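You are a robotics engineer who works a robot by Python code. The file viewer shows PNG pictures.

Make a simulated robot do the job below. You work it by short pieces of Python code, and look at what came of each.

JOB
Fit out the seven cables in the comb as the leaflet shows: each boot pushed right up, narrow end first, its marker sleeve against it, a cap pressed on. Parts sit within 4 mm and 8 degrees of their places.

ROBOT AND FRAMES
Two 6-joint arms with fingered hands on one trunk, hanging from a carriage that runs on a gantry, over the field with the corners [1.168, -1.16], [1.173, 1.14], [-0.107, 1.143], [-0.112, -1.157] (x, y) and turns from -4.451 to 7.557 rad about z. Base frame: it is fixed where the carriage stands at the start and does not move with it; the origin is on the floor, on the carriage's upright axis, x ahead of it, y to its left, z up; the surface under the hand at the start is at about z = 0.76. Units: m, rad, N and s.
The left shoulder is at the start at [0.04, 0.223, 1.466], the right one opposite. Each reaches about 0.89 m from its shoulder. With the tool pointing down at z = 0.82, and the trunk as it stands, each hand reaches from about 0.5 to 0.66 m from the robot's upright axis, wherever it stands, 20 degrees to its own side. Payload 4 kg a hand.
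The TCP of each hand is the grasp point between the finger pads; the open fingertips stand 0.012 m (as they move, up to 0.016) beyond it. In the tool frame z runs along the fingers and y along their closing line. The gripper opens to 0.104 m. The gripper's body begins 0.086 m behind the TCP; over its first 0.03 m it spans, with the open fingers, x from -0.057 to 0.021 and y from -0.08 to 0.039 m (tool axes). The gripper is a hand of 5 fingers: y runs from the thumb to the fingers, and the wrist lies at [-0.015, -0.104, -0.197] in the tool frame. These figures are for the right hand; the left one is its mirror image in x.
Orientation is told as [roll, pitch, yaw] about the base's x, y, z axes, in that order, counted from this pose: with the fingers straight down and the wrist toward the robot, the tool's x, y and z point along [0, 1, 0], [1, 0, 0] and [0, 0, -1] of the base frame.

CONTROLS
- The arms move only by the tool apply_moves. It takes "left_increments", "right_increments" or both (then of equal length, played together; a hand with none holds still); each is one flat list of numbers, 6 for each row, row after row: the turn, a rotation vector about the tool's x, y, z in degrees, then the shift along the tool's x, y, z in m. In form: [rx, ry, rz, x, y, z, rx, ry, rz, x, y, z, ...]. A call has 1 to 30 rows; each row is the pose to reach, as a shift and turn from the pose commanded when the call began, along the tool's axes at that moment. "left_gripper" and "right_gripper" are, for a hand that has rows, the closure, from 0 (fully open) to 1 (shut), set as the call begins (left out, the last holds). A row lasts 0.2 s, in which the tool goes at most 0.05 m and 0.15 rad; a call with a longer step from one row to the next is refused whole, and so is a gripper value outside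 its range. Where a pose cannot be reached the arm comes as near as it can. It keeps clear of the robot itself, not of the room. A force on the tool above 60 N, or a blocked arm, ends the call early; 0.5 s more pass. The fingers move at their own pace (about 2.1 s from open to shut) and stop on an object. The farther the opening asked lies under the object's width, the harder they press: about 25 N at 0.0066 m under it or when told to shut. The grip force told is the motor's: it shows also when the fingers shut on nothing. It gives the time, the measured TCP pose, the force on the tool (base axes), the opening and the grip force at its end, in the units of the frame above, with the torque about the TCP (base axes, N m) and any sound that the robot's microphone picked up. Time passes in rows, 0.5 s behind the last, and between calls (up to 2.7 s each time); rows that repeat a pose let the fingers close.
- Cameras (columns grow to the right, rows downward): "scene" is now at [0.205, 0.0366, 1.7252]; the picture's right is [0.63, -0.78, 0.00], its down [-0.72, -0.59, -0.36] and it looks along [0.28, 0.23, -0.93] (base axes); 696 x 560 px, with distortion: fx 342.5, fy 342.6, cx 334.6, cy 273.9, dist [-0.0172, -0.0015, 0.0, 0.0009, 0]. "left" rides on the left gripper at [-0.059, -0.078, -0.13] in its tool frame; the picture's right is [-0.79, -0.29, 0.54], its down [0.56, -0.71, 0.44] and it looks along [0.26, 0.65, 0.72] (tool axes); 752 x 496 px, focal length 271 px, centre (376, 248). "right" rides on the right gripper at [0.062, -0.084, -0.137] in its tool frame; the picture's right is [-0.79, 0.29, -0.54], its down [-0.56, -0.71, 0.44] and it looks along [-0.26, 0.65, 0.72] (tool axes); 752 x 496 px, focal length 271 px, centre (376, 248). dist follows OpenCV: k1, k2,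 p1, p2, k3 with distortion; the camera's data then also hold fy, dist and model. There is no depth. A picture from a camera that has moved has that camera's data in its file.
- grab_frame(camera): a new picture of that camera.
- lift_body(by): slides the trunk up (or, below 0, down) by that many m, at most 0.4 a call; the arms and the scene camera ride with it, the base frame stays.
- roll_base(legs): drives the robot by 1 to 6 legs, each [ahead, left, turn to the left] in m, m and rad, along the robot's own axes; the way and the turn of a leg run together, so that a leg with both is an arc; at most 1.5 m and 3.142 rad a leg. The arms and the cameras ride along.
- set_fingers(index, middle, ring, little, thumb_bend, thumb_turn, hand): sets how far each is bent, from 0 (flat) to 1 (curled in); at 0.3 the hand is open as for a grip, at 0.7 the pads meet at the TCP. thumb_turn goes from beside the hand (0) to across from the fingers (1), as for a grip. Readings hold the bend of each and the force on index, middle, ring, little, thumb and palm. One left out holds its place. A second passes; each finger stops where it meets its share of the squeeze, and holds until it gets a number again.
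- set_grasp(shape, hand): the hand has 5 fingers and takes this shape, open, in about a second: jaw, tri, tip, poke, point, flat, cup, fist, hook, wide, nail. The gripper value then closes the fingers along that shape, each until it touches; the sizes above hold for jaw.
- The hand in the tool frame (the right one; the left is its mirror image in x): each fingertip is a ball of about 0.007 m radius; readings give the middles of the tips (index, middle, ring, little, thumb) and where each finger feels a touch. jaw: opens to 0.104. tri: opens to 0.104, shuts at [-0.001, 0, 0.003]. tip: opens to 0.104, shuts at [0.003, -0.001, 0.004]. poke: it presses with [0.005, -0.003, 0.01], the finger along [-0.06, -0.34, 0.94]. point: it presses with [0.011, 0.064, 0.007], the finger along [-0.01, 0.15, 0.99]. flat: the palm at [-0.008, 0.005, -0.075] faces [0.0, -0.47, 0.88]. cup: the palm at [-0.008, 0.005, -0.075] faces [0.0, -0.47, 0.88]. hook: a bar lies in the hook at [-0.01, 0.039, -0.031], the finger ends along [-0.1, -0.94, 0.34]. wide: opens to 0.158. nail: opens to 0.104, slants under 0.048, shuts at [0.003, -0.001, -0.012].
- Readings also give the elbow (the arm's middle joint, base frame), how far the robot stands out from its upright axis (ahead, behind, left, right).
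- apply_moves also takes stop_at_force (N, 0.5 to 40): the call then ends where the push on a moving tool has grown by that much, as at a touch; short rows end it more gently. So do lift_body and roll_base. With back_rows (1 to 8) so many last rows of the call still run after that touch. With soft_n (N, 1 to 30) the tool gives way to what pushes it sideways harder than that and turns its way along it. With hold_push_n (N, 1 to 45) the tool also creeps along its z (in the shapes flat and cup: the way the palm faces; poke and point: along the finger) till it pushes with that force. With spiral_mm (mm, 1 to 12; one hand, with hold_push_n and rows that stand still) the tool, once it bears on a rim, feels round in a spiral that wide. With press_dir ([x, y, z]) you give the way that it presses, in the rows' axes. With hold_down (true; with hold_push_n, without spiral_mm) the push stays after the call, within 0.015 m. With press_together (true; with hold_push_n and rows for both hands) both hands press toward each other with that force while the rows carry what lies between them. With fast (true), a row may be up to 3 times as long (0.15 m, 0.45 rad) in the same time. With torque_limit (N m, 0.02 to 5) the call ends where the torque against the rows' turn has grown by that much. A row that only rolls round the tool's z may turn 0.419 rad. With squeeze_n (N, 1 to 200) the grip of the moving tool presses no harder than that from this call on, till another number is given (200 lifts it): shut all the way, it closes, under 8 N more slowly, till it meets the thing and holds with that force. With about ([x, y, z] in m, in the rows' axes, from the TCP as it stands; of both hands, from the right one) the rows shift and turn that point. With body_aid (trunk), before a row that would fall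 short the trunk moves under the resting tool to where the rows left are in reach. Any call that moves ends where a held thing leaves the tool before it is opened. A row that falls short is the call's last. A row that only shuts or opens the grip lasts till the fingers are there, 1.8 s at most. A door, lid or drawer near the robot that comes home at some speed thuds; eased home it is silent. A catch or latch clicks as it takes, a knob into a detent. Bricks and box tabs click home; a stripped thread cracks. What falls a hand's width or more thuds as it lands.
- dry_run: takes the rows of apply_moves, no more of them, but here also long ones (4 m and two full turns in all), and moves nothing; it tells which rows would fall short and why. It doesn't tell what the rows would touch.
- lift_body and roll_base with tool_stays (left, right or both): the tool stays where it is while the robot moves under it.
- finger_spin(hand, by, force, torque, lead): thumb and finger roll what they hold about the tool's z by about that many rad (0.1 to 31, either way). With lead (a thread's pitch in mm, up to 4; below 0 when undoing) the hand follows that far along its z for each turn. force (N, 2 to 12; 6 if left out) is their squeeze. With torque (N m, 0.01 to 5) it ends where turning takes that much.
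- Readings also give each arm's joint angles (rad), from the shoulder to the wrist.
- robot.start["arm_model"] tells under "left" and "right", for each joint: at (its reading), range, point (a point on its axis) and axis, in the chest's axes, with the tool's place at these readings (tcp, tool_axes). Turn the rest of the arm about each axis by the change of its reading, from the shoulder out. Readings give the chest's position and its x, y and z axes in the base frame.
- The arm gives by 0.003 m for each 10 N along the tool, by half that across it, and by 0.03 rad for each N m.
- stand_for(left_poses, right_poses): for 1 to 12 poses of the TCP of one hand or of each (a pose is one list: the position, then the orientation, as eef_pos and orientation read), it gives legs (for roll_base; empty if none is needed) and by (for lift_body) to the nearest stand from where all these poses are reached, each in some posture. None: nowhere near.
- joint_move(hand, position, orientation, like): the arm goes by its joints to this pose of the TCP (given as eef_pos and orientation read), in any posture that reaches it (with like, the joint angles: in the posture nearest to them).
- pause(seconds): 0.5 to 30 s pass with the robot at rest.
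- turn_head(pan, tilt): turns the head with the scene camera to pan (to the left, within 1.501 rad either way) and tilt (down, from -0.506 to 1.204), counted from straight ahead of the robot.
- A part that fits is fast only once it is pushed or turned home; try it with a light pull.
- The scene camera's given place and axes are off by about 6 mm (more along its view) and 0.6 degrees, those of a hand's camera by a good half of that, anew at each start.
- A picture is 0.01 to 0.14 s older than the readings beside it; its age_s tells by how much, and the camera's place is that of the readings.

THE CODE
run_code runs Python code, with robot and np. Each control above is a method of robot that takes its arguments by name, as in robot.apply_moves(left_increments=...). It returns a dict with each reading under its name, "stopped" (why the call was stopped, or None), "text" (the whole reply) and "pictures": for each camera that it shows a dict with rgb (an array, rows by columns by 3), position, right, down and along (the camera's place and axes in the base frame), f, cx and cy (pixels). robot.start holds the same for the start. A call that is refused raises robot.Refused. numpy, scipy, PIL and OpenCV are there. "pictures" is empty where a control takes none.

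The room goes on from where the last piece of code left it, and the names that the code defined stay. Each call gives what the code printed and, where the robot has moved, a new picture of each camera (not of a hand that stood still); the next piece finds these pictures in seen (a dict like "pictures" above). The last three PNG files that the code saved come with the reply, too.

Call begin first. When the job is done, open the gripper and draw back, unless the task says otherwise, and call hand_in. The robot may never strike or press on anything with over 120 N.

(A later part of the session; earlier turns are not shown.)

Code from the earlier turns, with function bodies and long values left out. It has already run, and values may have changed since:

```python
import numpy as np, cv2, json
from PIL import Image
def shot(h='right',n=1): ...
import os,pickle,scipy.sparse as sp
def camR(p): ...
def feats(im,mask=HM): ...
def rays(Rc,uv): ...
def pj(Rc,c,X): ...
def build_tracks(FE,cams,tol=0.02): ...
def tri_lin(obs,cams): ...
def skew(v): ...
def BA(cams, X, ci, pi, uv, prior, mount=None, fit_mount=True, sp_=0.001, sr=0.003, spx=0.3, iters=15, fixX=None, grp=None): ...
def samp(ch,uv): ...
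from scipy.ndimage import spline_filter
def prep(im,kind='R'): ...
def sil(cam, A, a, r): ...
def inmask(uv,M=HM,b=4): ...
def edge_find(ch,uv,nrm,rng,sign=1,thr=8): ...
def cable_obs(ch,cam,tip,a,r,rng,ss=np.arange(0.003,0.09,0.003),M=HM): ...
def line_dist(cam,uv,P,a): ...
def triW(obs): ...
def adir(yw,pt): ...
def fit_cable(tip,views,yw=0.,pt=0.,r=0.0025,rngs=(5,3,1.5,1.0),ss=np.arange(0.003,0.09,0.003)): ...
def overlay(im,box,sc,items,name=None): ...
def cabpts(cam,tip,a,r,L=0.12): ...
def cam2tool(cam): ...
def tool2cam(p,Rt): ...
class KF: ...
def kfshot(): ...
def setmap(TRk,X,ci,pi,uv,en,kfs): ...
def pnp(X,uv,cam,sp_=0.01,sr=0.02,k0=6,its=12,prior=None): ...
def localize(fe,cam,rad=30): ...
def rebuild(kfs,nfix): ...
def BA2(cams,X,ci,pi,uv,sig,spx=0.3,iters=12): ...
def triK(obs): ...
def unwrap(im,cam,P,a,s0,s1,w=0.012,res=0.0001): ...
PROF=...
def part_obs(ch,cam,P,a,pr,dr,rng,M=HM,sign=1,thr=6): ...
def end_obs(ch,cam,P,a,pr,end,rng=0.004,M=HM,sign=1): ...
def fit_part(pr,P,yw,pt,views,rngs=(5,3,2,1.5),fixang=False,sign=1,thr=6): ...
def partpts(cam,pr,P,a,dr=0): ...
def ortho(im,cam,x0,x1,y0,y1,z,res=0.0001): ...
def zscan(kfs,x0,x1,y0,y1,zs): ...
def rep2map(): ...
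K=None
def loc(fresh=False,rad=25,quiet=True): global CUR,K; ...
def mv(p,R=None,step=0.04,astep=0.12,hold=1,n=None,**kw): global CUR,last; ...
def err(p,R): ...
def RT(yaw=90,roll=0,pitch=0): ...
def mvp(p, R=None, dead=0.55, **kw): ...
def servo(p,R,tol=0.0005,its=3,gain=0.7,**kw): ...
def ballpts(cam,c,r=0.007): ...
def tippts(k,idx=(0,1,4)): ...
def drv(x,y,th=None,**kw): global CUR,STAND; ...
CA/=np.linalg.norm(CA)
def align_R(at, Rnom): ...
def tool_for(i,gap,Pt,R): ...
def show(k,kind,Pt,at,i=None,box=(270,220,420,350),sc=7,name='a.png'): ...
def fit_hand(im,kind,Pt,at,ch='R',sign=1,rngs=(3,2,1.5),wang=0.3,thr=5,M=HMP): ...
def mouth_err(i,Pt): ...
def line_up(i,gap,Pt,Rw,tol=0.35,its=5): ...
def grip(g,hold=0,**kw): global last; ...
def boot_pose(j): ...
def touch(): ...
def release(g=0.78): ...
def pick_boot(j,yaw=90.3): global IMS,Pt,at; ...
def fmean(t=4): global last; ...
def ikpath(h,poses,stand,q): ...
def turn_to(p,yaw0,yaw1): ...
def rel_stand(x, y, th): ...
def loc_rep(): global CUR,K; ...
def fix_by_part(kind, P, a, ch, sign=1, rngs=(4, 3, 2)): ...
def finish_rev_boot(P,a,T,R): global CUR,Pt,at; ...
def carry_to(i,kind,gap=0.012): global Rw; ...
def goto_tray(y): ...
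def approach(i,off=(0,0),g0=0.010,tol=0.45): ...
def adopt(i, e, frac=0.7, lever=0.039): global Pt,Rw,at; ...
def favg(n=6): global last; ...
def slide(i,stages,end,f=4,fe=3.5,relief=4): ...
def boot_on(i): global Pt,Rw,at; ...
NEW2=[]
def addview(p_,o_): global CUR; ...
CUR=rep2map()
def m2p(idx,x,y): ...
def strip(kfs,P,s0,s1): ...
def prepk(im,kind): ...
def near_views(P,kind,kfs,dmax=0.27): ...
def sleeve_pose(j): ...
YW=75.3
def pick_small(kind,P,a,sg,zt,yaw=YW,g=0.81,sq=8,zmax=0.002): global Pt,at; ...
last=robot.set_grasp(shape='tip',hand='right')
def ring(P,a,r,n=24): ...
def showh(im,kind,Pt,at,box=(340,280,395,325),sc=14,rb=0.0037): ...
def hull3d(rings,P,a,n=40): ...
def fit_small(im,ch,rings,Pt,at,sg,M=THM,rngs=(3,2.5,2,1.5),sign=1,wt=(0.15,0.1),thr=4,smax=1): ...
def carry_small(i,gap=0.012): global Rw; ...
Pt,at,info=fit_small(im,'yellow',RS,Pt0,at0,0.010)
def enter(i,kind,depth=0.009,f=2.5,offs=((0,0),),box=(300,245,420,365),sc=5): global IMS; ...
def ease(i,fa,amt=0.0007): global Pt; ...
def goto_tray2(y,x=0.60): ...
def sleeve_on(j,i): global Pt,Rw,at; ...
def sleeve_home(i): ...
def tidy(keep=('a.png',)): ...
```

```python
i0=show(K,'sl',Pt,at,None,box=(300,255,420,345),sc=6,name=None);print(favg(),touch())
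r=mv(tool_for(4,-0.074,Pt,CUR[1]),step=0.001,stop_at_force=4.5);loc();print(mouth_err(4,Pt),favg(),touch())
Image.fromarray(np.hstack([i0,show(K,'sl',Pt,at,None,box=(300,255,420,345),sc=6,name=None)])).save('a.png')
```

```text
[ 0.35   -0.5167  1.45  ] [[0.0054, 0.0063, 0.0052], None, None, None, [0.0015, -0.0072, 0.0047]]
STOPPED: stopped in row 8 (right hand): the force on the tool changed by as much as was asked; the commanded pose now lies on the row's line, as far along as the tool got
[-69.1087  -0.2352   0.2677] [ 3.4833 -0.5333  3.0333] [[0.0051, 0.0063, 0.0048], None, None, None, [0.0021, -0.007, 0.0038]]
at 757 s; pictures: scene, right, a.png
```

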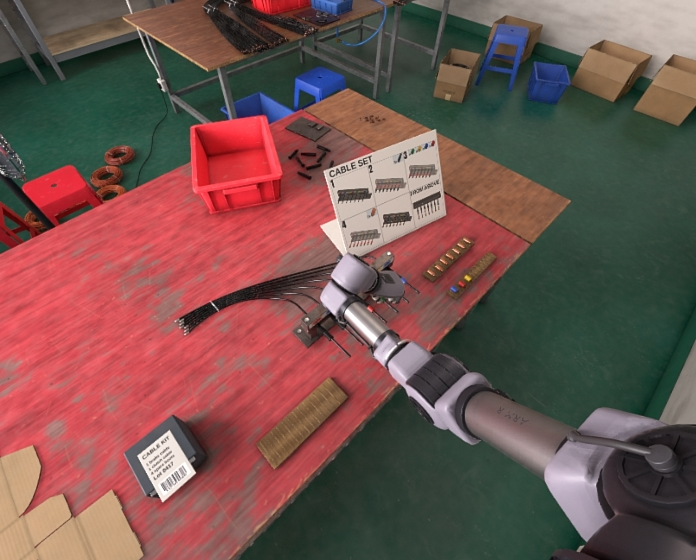

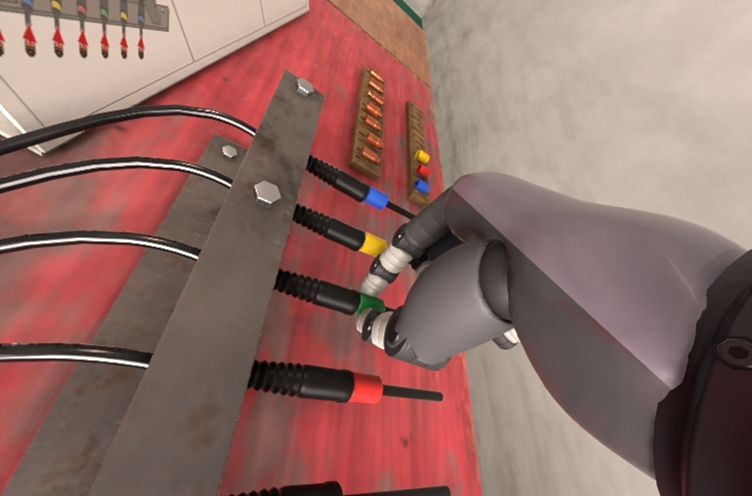

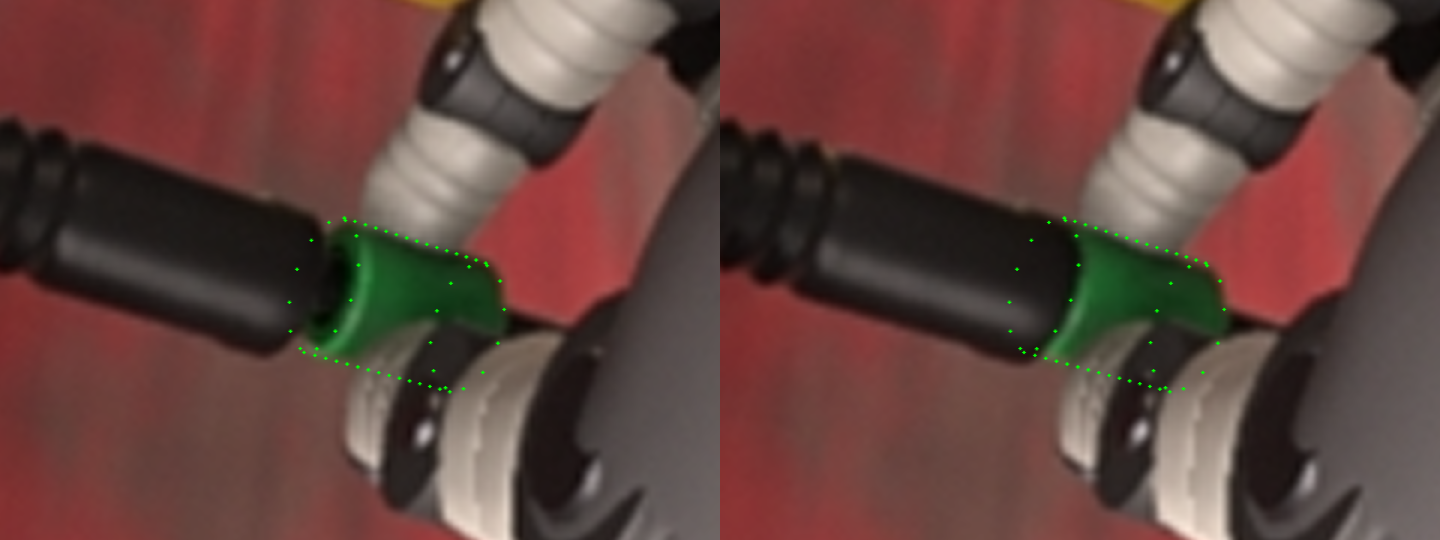

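```python
def slide(i,stages,end,f=4,fe=3.5,relief=4):
    for g in stages:
        while True:
            d=abs(mouth_err(i,Pt)[0]/1e3-g)
            r=mv(tool_for(i,g,Pt,CUR[1]),step=max(0.002,d/28),stop_at_force=f);loc();print(' at',mouth_err(i,Pt),last['right_ft_force'])
            if not r['stopped']: break
            relief-=1;fa=favg();print('  force',fa)
            if relief<0: raise Exception('stopped early')
            if np.linalg.norm(fa[1:])>0.7: ease(i,fa)
    for t_ in range(3):
        r=mv(tool_for(i,end-0.006,Pt,CUR[1]),step=0.001,stop_at_force=fe+t_*0.5);loc();e=mouth_err(i,Pt);print(' end',e,last['right_ft_force'])
        if e[0]/1e3<end+0.0012: break
        fa=favg()
        if np.linalg.norm(fa[1:])>0.7: ease(i,fa)
    assert r['stopped'] and abs(e[0]/1e3-end)<0.002
def sleeve_home(i):
    global Pt
    Pt=Pt+[0,0.0002,0.0005]
    slide(i,(-0.025,-0.06),-0.0685,f=3.5,fe=3.5);release()
mv(CUR[0]+[0,0,0.0004],hold=0);release();print(sleeve_on(2,2));tidy()
```

```text
open 0.022 [0.1, 0.0, 0.0, 0.0, 0.0, 0.1]
above (array([ 0.0108,  0.7748, -0.9264]), array([-0.0179,  0.109 ,  0.1475])) 0.0203 120
STOPPED: stopped in row 11 (right hand): the force on the tool changed by as much as was asked; the commanded pose now lies on the row's line, as far along as the tool got
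down [-1.5168 -0.5258  0.0346] [0.6, 0.0, 0.0, 0.1, 0.0, 0.1] [[0.01, 0.0174, 0.0129], None, None, None, None]
t=774.8 stopped=None base=[1.0015, 0.5198, 3.143] chestz=1.3747
 right: pos=[0.6213, 0.9978, 0.7932] ori=[0.0, 0.0, 1.316] F=[0.4, 0.0, 0.2] M=[-0.01, 0.03, -0.01] w=0.011 g=8.1 ff=[7.0, 0.0, 0.1, 0.1, 6.9, 0.0]
[ 0.0123 -0.0012  0.006 ] [-0.9666  0.2561 -0.0027] [[0.0055, 0.0054, 0.0038], None, None, None, [0.0008, -0.0081, 0.0038]]
fit [ 0.011  -0.0028  0.0064] [-0.9481  0.3178  0.0121] (array([ 1.39,  0.86, -2.99, -2.33, -0.24,  0.19]), 50)
0.0101 [[0.0052, 0.0066, 0.0048], None, None, None, [0.0025, -0.0066, 0.0038]]
fit [ 0.0116 -0.0024  0.0058] [-0.9492  0.3113  0.0462] (array([ 0.86,  0.31, -1.83, -3.95, -0.44,  0.13]), 51)
off (0, 0) lined [ 1.0663 -0.0815  0.436 ] in [-6.8131 -0.1541  0.4671] [0.5, -0.1, 0.2]
True
at 788 s; pictures: scene, right, left, a.png
```

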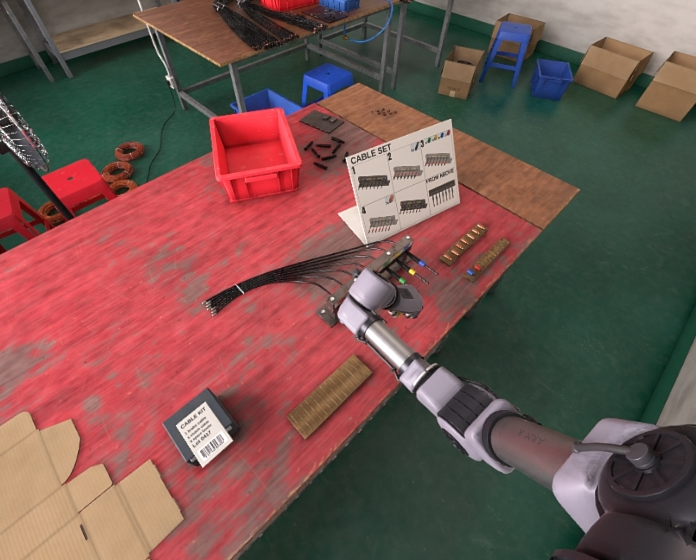

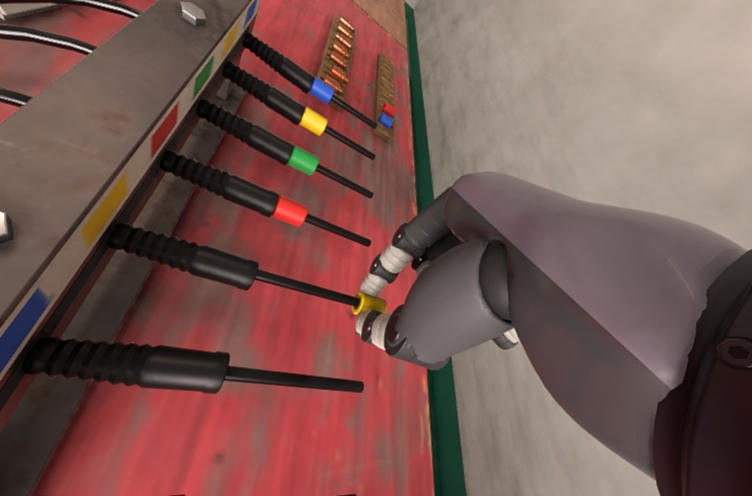

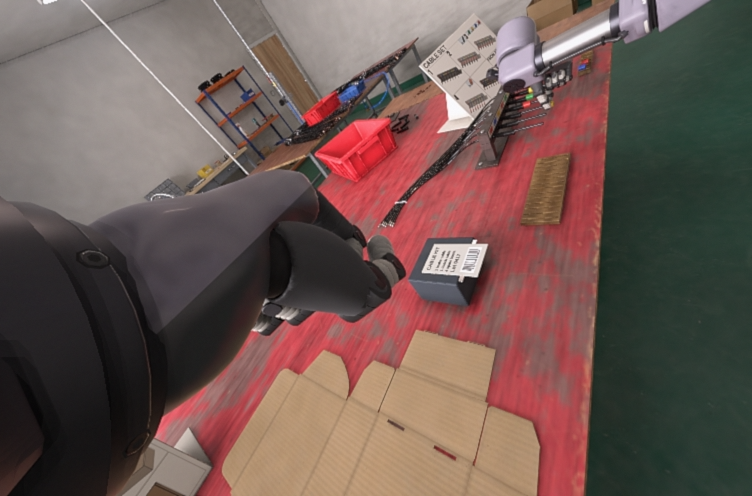

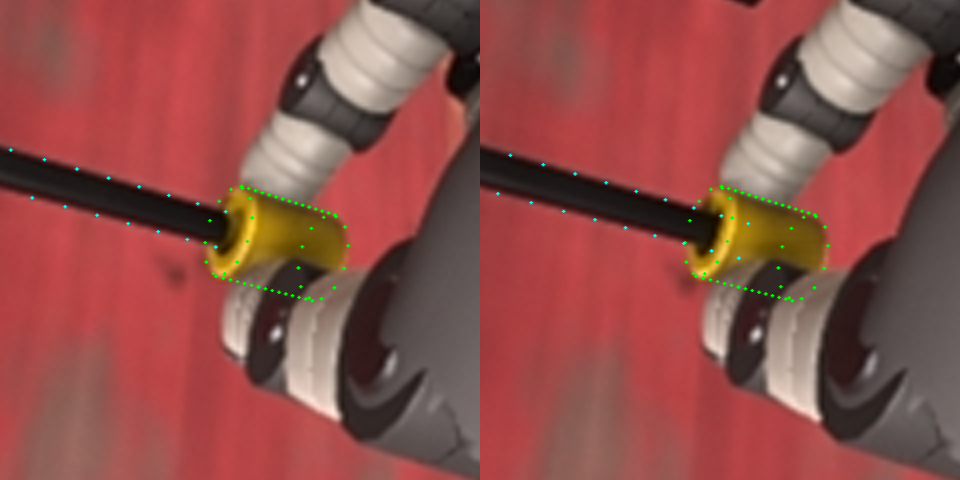

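```python
sleeve_home(2);print(sleeve_on(1,0));tidy()
```

```text
at [-24.5842   0.4069   0.0339] [-1.1, 0.0, 0.4]
 at [-59.9306  -0.1041  -0.2519] [0.1, 0.1, -0.3]
STOPPED: stopped in row 13 (right hand): the force on the tool changed by as much as was asked; the commanded pose now lies on the row's line, as far along as the tool got
 end [-68.5427   0.0135  -0.5207] [2.7, 0.4, 1.4]
 open 0.0234 [0.0, 0.0, 0.0, 0.1, 0.0, 0.0]
above (array([-0.8034, -0.049 ,  0.0499]), array([-0.2456,  0.1795,  0.2762])) 0.0183 137
STOPPED: stopped in row 12 (right hand): the force on the tool changed by as much as was asked; the commanded pose now lies on the row's line, as far along as the tool got
down [-0.0402 -0.2336  0.2181] [0.2, 0.1, 0.0, 0.1, 0.1, 0.0] None
t=814.3 stopped=None base=[1.0053, 0.4871, -3.139] chestz=1.3752
 right: pos=[0.6233, 0.9654, 0.794] ori=[-0.002, 0.005, 1.318] F=[-0.3, -0.3, -0.2] M=[-0.01, 0.0, 0.01] w=0.0099 g=7.9 ff=[7.0, 0.0, 0.0, 0.0, 6.9, 0.0]
[ 0.0137 -0.0018  0.0061] [-0.9671  0.2542 -0.0031] [[0.0061, 0.0053, 0.0047], None, None, None, [0.0003, -0.0065, 0.0044]]
fit [ 0.013  -0.0035  0.0052] [-0.9265  0.3578  0.1167] (array([ 0.82,  0.12, -2.9 , -9.01, -0.43,  0.12]), 51)
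0.0102 [[0.0055, 0.0063, 0.0041], None, None, None, [0.0008, -0.007, 0.0043]]
fit [ 0.0132 -0.0033  0.0054] [-0.9365  0.3356  0.102 ] (array([ 0.77, -0.06, -1.98, -7.62, -0.29,  0.11]), 52)
off (0, 0) lined [3.0839 0.069  0.4433] in [-7.4674 -0.5315  0.4955] [0.0, 0.5, -0.5]
True
at 827 s; pictures: scene, right, left, a.png
```

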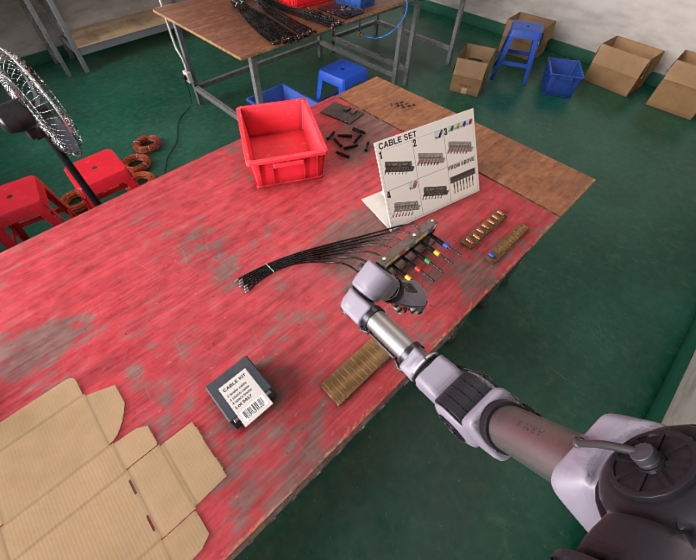

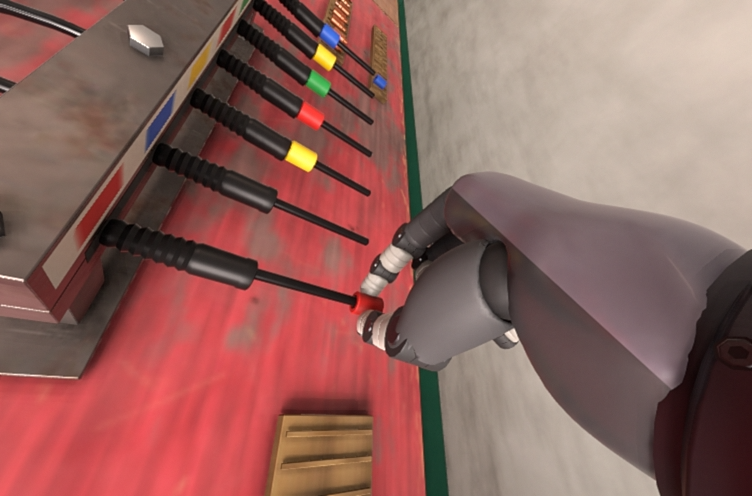

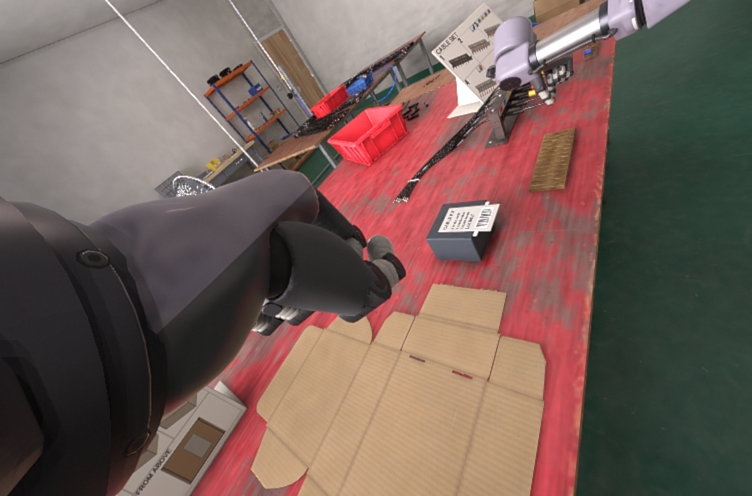

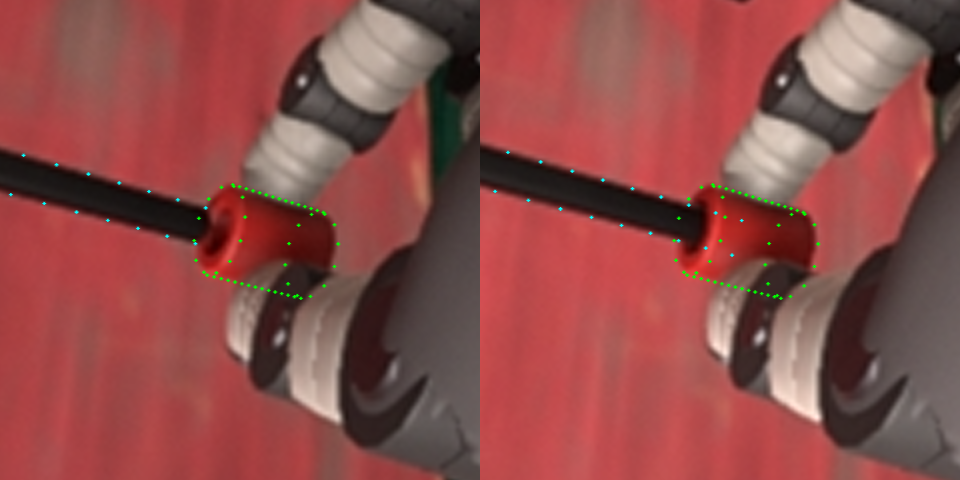

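```python
Pt=Pt+[0,0.0002,0.0004]
sleeve_home(0);print(sleeve_on(0,1));tidy()
```

```text
at [-25.1498   0.1976  -0.4052] [-0.6, 1.3, -0.2]
 at [-58.8206   0.0983   0.4862] [1.0, 1.2, -1.6]
STOPPED: stopped in row 12 (right hand): the force on the tool changed by as much as was asked; the commanded pose now lies on the row's line, as far along as the tool got
 end [-68.1698   0.1909  -0.1689] [3.3, -0.2, 0.9]
 open 0.0226 [0.0, 0.0, 0.0, 0.1, 0.0, 0.0]
above (array([ 0.2838, -0.6497, -0.4767]), array([ 0.051 ,  0.0196, -0.1052])) 0.0185 127
down [-0.3877 -0.7038 -0.1423] [1.9, 0.0, 0.0, 0.1, 0.1, 0.1] [[0.0113, 0.0171, 0.0115], None, None, None, None]
t=854.3 stopped=None base=[1.0036, 0.4564, -3.13] chestz=1.3754
 right: pos=[0.6168, 0.9309, 0.7929] ori=[-0.001, -0.001, 1.309] F=[0.0, 0.1, -0.3] M=[-0.02, 0.0, -0.03] w=0.0093 g=8.2 ff=[6.9, 0.1, 0.0, 0.0, 7.0, 0.0]
[ 0.0134 -0.0013  0.0057] [-0.9656  0.2601 -0.0016] [[0.0052, 0.0068, 0.0036], None, None, None, [0.0014, -0.0055, 0.0038]]
fit [ 0.0124 -0.0022  0.0057] [-0.9424  0.3344  0.008 ] (array([ 0.34,  0.8 , -3.82, -2.38, -0.22,  0.15]), 53)
0.0099 [[0.0047, 0.007, 0.0042], None, None, None, [0.0012, -0.0055, 0.0044]]
fit [ 0.0127 -0.0021  0.0054] [-0.9443  0.3275  0.0316] (array([ 0.19,  0.51, -2.87, -3.44, -0.4 ,  0.09]), 53)
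off (0, 0) lined [ 2.3821  0.4789 -0.2615] in [-6.8656  0.5884 -0.4694] [0.2, 0.3, -0.3]
True
at 871 s; pictures: scene, right, left, a.png
```

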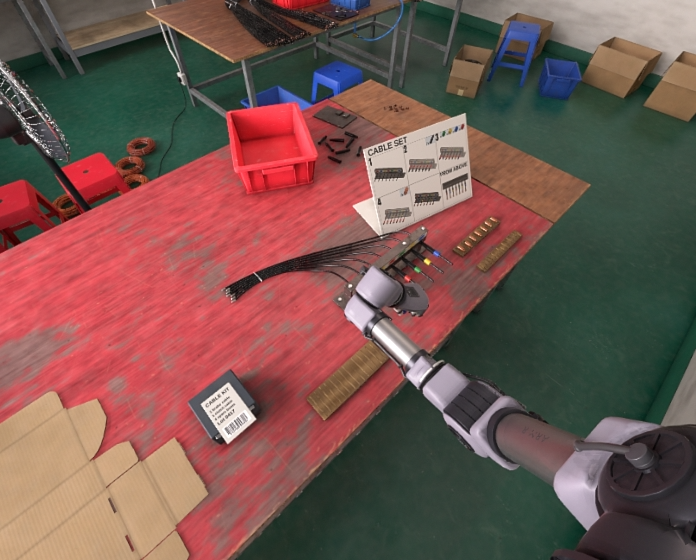

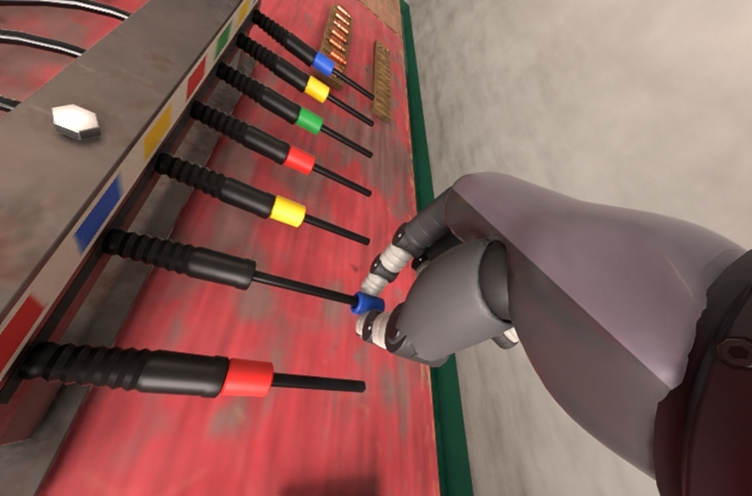

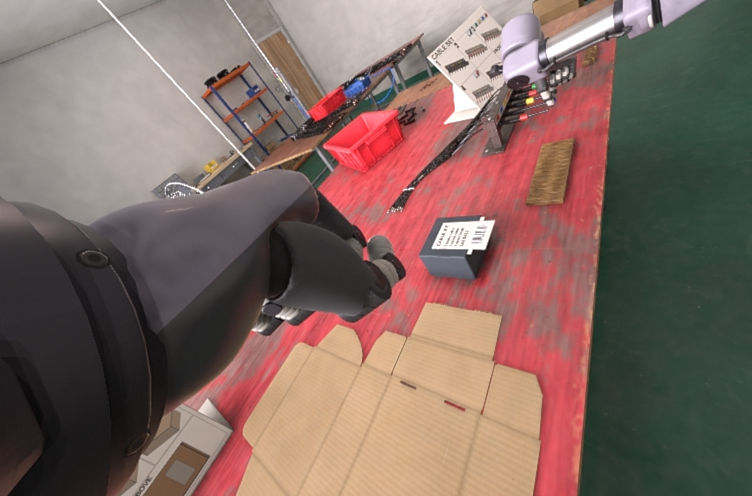

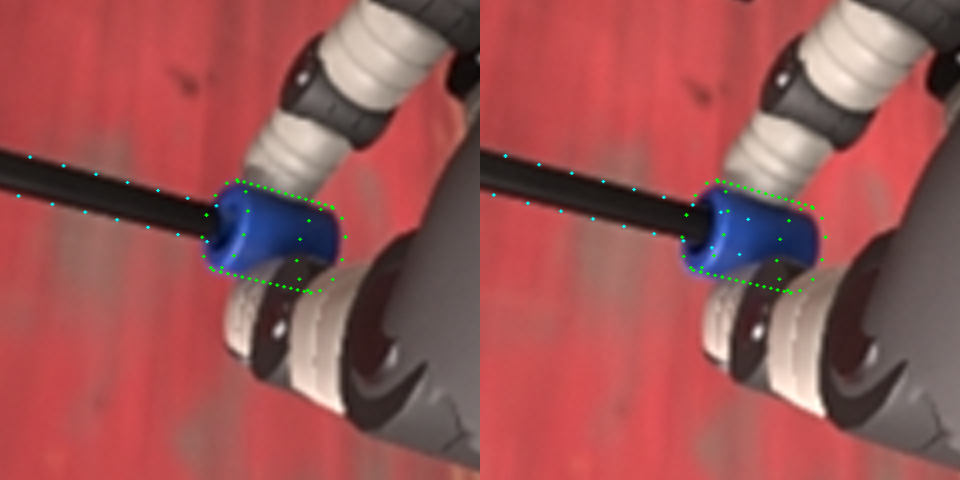

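```python
Pt=Pt+[0,-0.0005,0]
sleeve_home(1)
_pk2=prepk
def prepk(im,kind):
    f=im.astype(np.float32);R,G,B=f[...,0],f[...,1],f[...,2]
    if kind=='cap': return spline_filter(-np.minimum((R-G)+1.0*np.maximum(G-130,0),95),3)
    if kind=='capR': return spline_filter(-np.minimum((G-B)+1.0*np.maximum(G-130,0),45),3)
    return _pk2(im,kind)
CAPS=[]
for j in range(7):
    rev=j==4;c=np.array([0.524,0.9335+0.033*j,0.7765]);V_=near_views(c,'cap',NEW2)
    o=fit_part(PROF['cap'],[0.5373 if rev else 0.515 if j==1 else 0.5105,c[1],c[2]],0.0046+np.pi*rev,0,V_,rngs=(3,2.5,2));CAPS.append(o)
    print('cap',len(V_),o['P'],o['a'],np.round([o['dr']*1e3,o['res'],o['n'],o['dL']*1e3],2))
ims=[]
for k,box in((NEW2[10],(40,110,330,400)),(NEW2[17],(40,180,330,470))):
    ims.append(overlay(k.im,box,2.6,[(partpts(k.cam,PROF['cap'],o['P'],o['a']),(0,255,0)) for o in CAPS]))
Image.fromarray(np.hstack(ims)).save('a.png')
```

```text
at [-25.672    0.1596  -0.4193] [1.2, 1.6, -0.4]
 at [-59.3813  -0.5045   0.2928] [-0.1, 1.7, -0.3]
STOPPED: stopped in row 14 (right hand): the force on the tool changed by as much as was asked; the commanded pose now lies on the row's line, as far along as the tool got
 end [-68.8457  -0.3835  -0.5101] [2.6, 0.4, 0.4]
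 open 0.0227 [0.0, 0.0, 0.0, 0.0, 0.0, 0.0]
cap 8 [0.5109 0.933  0.777 ] [0.9999 0.0028 0.0101] [ -0.04   0.12 274.    -1.58]
cap 8 [0.5166 0.9669 0.7771] [ 0.9997  0.0152 -0.0198] [ -0.02   0.1  260.    -1.38]
cap 10 [0.5106 0.9999 0.7774] [ 0.9999  0.0063 -0.0094] [ -0.06   0.15 342.    -1.4 ]
cap 10 [0.5105 1.0318 0.7772] [ 0.9999 -0.0011  0.0157] [ -0.02   0.13 335.    -1.63]
cap 9 [0.5373 1.0659 0.7778] [-0.9999 -0.0058 -0.0158] [ -0.06   0.11 308.    -1.7 ]
cap 8 [0.5104 1.0982 0.7787] [0.9998 0.0017 0.0186] [ -0.9    0.28 273.    -1.98]
cap 7 [0.5101 1.1311 0.7788] [0.9999 0.0007 0.017 ] [ -0.99   0.2  240.    -1.3 ]
at 885 s; pictures: scene, right, a.png
```

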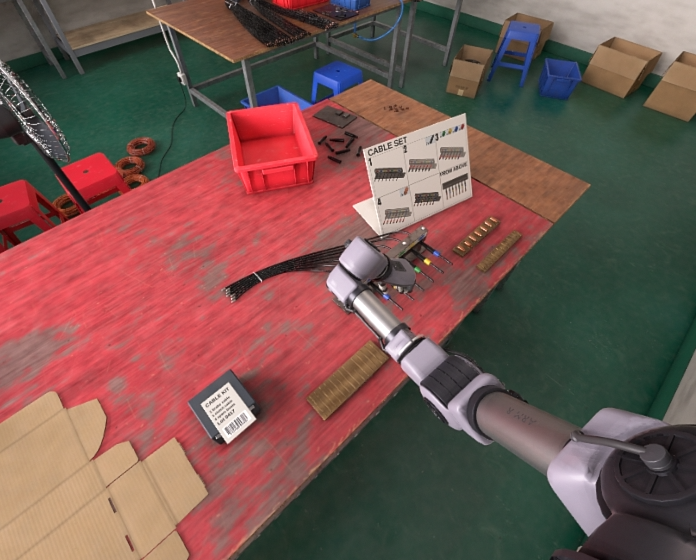

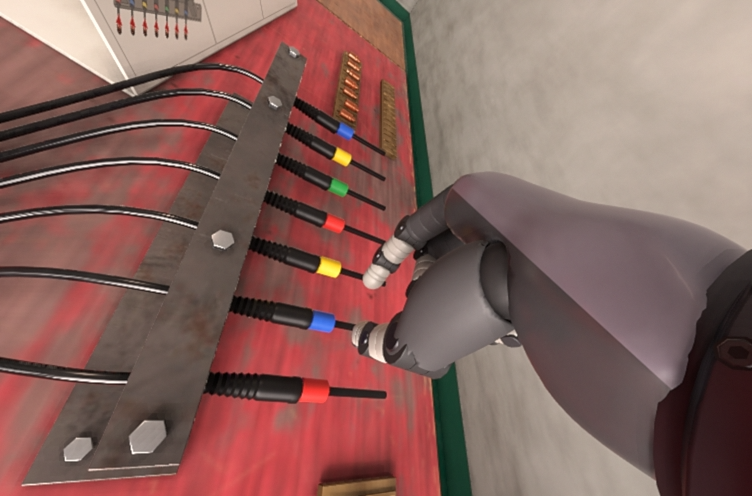

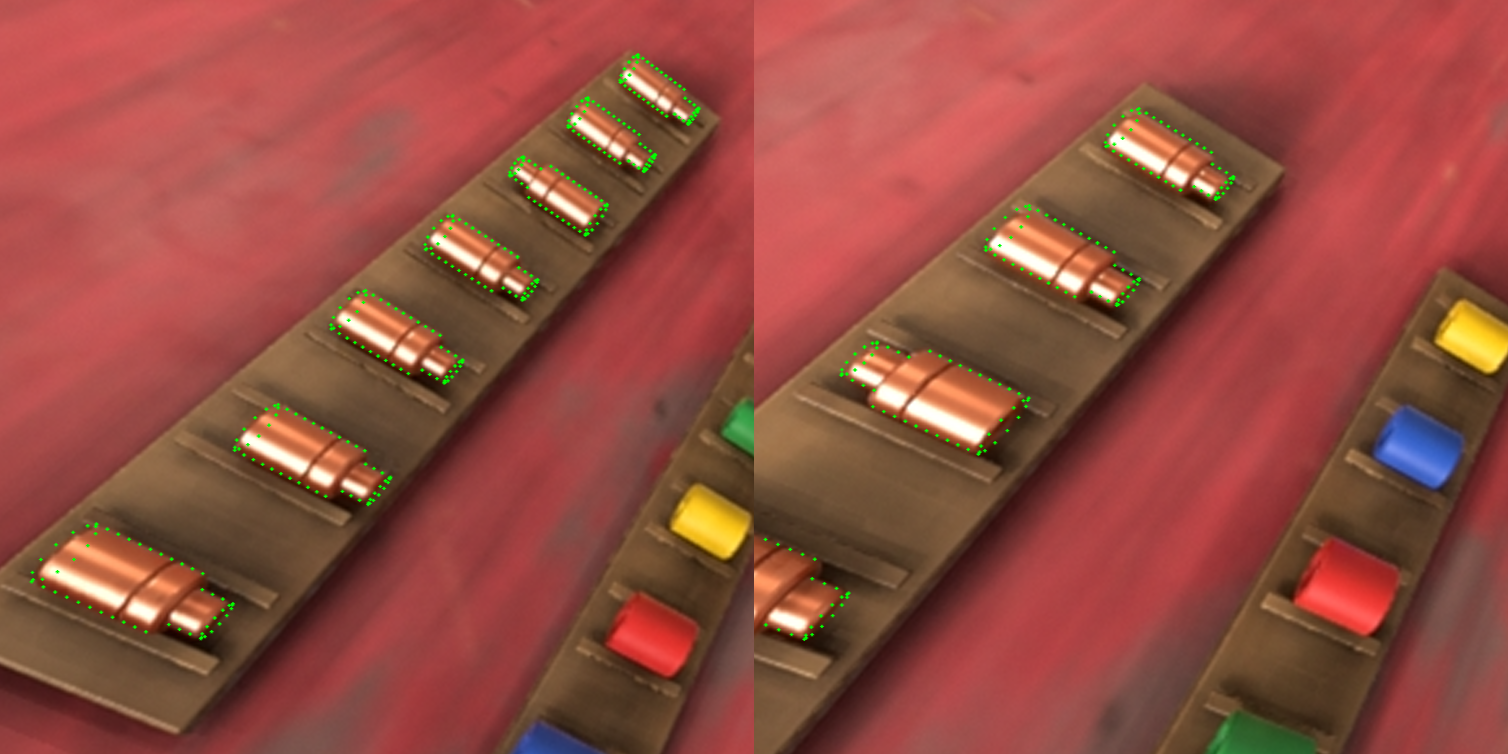

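```python
PROF['cap']=dict(L=0.026,s=np.arange(0.002,0.0185,0.001),r=lambda s:np.where(s<0.0203,0.00585,0.0035),re=(0.0056,0.0033))
def cap_pose(j):
    rev=j==4;x=CAPS[j]['P'][0]+(-0.0006 if rev else 0.0006)
    return np.array([x,0.9330+0.0331*j-(0.0004 if j==3 else -0.0004 if j in(1,2,4) else 0),0.7770+0.00012*j]),(-CA if rev else CA.copy())
P,a=cap_pose(6);goto_tray2(P[1],0.56);pick_small('cap',P,a,0.011,0.7843,g=0.83)
im=shot(n=4)['rgb'];Pt0,at0=Pt.copy(),at.copy()
Image.fromarray(np.hstack([overlay(im,(340,280,400,325),12,[]),showh(im,'cap',Pt,at,box=(340,280,400,325),sc=12)])).save('a.png')
```

```text
above (array([-0.0493,  0.1841, -0.1266]), array([-0.01  , -0.0438,  0.225 ])) 0.0174 104
down [-0.5772 -0.8584 -0.1277] [0.0, 0.0, 0.0, 0.0, 0.0, 0.0] None
t=898.1 stopped=None base=[0.9987, 0.6664, 3.134] chestz=1.3751
 right: pos=[0.5298, 1.1296, 0.7933] ori=[-0.001, 0.0, 1.318] F=[-0.1, 0.0, 0.1] M=[-0.02, -0.02, -0.03] w=0.0074 g=7.9 ff=[6.0, 0.0, 0.0, 0.1, 6.4, 0.0]
[ 0.0143 -0.0013  0.0064] [-0.9669  0.2551  0.0029] [[0.0042, 0.0043, 0.0058], None, None, None, [0.0018, -0.006, 0.0042]]
at 898 s; pictures: scene, right, left, b.png, a.png
```

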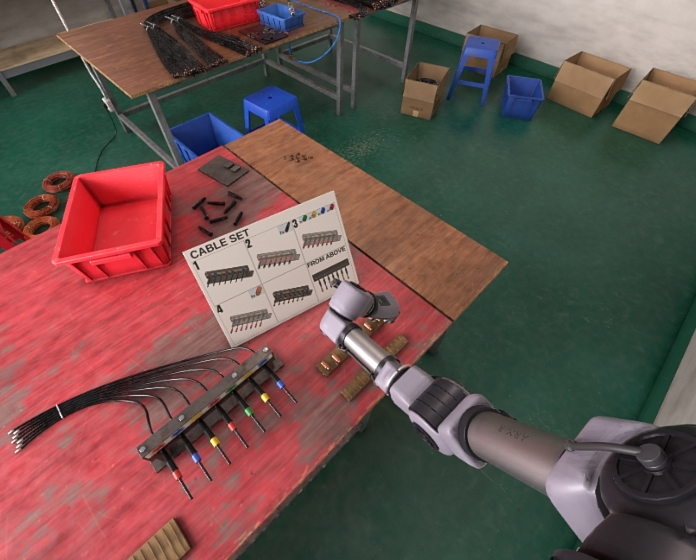

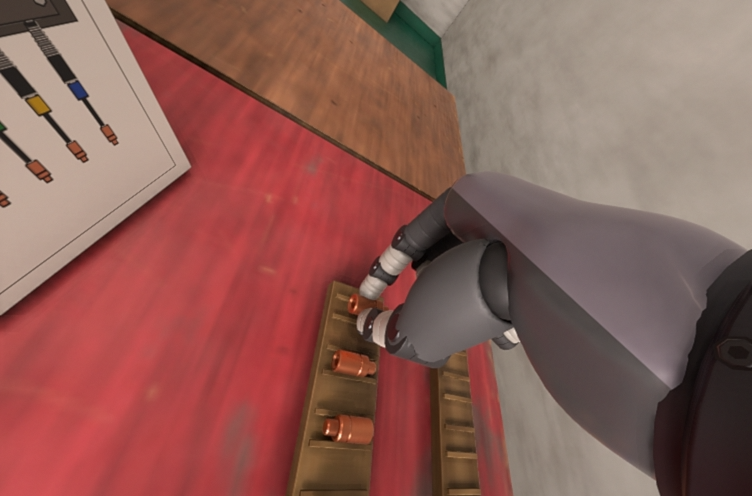

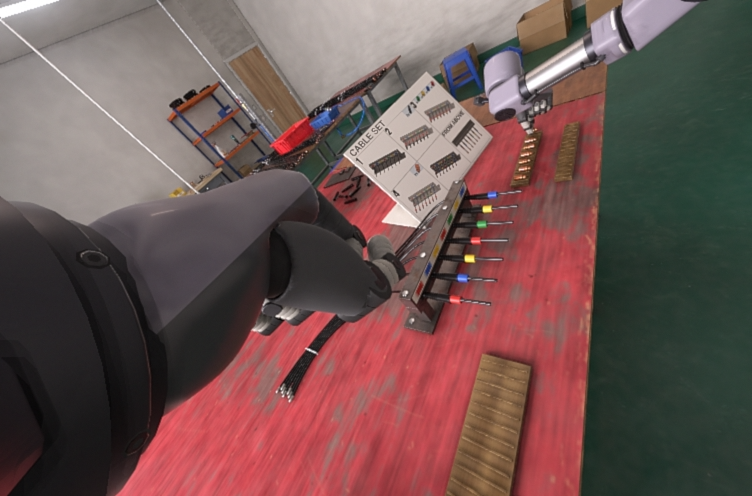

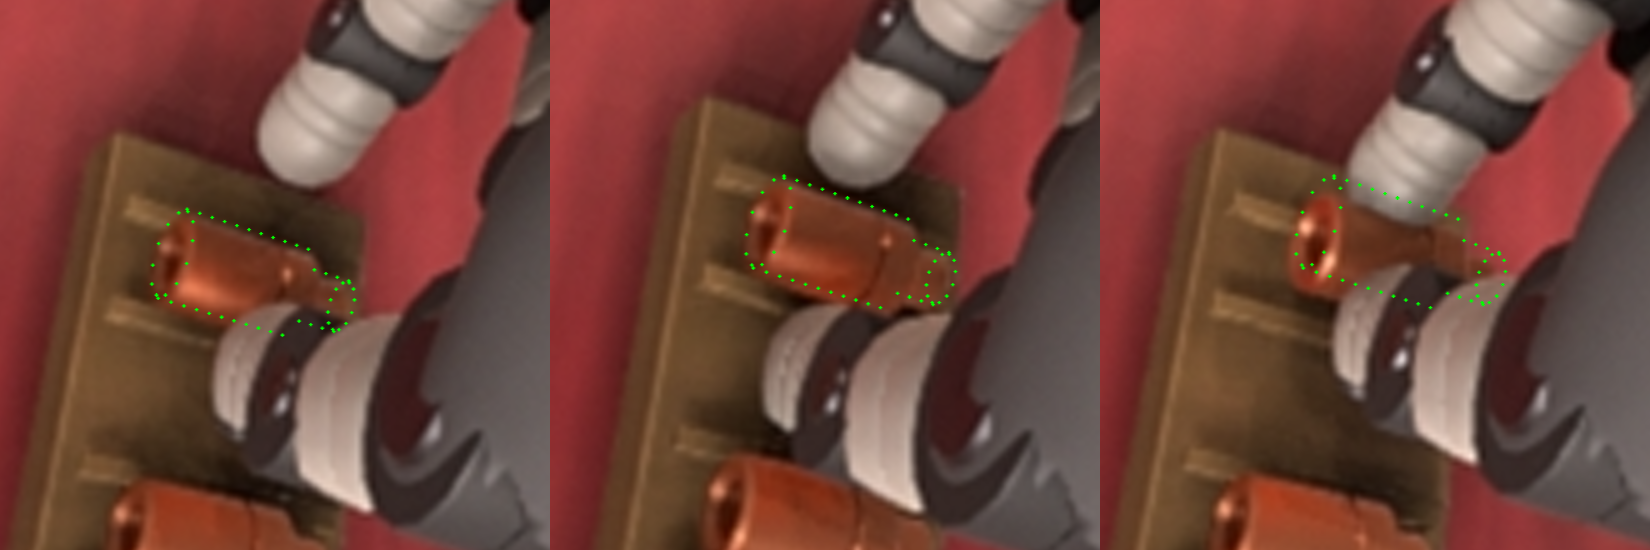

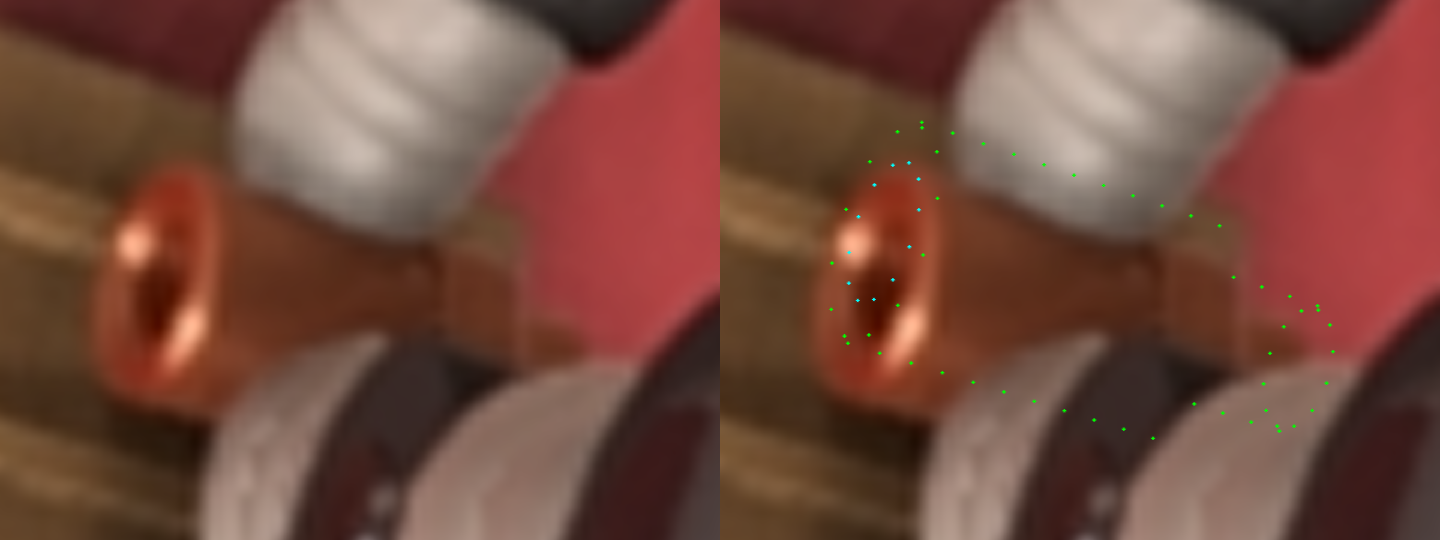

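```python
RC=[(0.0003,0.0058),(0.0198,0.0058)]
def cap_prior(Pt0,at0,sg=0.011):
    G=Pt0+at0*sg;G[1]=-0.0002+ (0.004-G[0])*0.31;G[2]+=0.0005;a=np.array([-0.95,0.31,0.02]);a/=np.linalg.norm(a);return G-a*sg,a
def fit_cap(im,P0,a0): return fit_small(im,'cap',RC,P0,a0,0.011,smax=0.019,rngs=(3,2.5,2,1.5),wt=(0.2,0.25),thr=3)
P0c,a0c=cap_prior(Pt0,at0);Pt,at,info=fit_cap(im,P0c,a0c);print(P0c,Pt,at,info)
i0=showh(im,'cap',Pt,at,box=(340,280,400,325),sc=10)
carry_small(6);print(last['right_gripper_width'],touch())
im=shot(n=4)['rgb'];P2,a2,info=fit_cap(im,Pt,at);print(P2,a2,info)
Image.fromarray(np.hstack([i0,showh(im,'cap',P2,a2,box=(340,280,400,325),sc=10),showh(im,'cap',Pt,at,box=(340,280,400,325),sc=10)])).save('b.png')
```

```text
[ 0.0141 -0.0035  0.0067] [ 0.0141 -0.004   0.0068] [-0.9554  0.2926  0.0402] (array([ 0.69, -0.16,  1.42, -0.66, -0.04,  0.16]), 49)
0.0072 [[0.0046, 0.0041, 0.0055], None, None, None, [0.0021, -0.0061, 0.0046]]
[ 0.0147 -0.0041  0.0066] [-0.9555  0.2904  0.0522] (array([-0.04, -0.59,  0.39, -0.58, -0.24,  0.24]), 50)
at 905 s; pictures: scene, right, left, b.png
```

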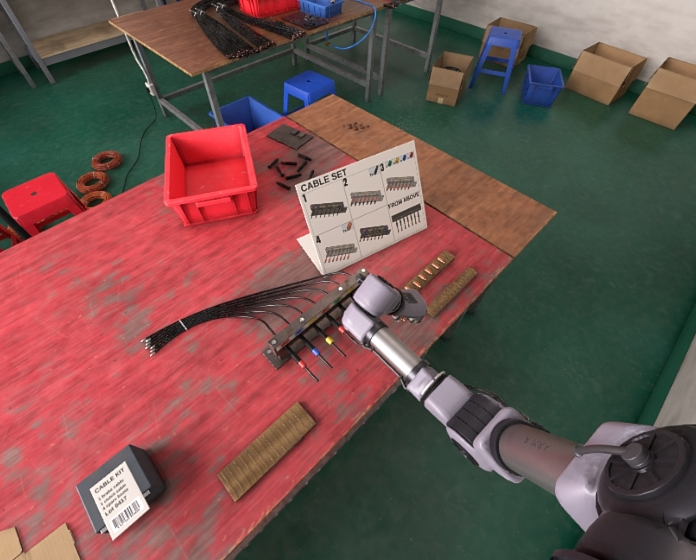

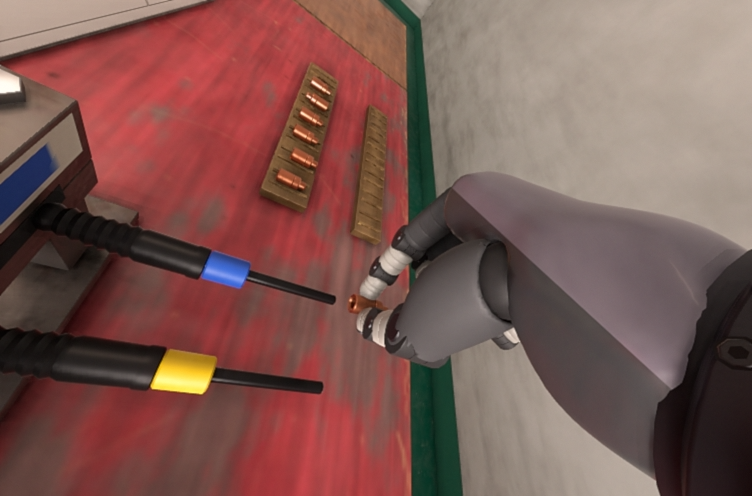

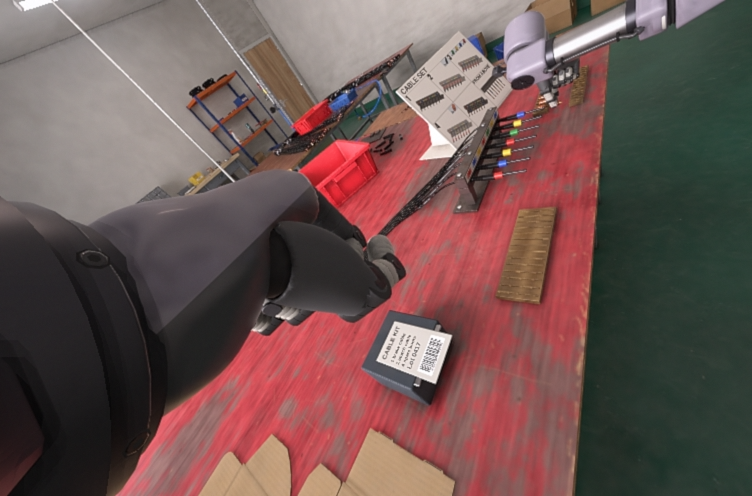

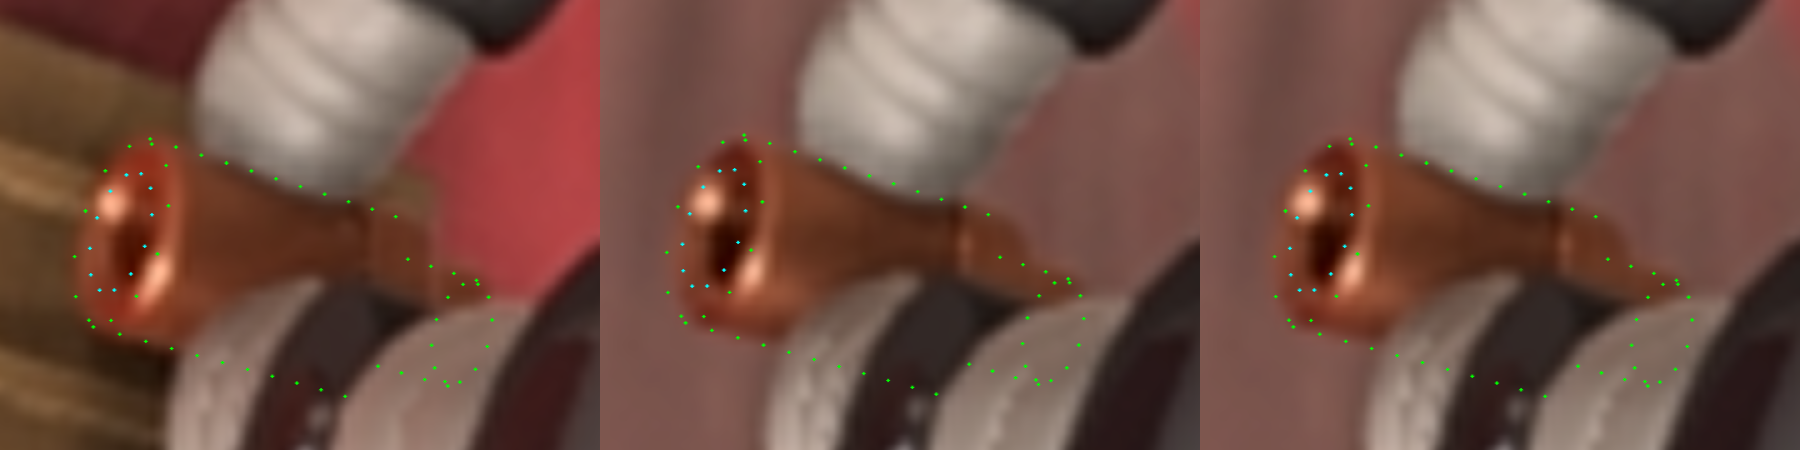

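```python
Pt=Pt+[0,0.0002,0.0003]
Rw=align_R(at,RT(YW))
ok=enter(6,'cap',depth=0.006,f=2.2,offs=((0,0),),sc=4);print(ok,favg())
if ok:
    r=mv(CUR[0]-CA*0.016,step=0.001,stop_at_force=3);loc();print(mouth_err(6,Pt),favg(),r['text'][:400])
    IMS.append(show(K,'cap',Pt,at,6,box=(300,245,420,365),sc=4,name=None));Image.fromarray(np.hstack(IMS)).save('a.png')
```

```text
off (0, 0) lined [ 3.514  -0.0508  0.1076] in [-5.5737 -0.354   0.4123] [-0.6, 0.0, 0.1]
True [0.2167 0.5333 0.0833]
STOPPED: stopped in row 9 (right hand): the force on the tool changed by as much as was asked; the commanded pose now lies on the row's line, as far along as the tool got
[-12.8571  -0.369    0.3751] [ 0.4833 -0.2833  1.15  ] time_s: 915.1
left_eef_pos: [0.603, 0.0287, 1.1036]
left_orientation: [-0.115, -0.247, 2.308]
left_ft_force: [0.1, 0.3, 0.1]
left_moment: [-0.02, 0.0, 0.01]
left_gripper_width: 0.0
left_grip_force: 0.0
left_shape: fist
left_bend: [1.0, 1.0, 1.0, 1.0, 0.86, 0.85]
left_finger forces: [0.0, 0.0, 0.0, 0.0, 0.1, 0.0]
left_fingertips: [[-0.0068, -0.0052, -0.0571], [0.0095, -0.0072, -0.0583], [0.0258, -0
at 918 s; pictures: scene, right, a.png
```

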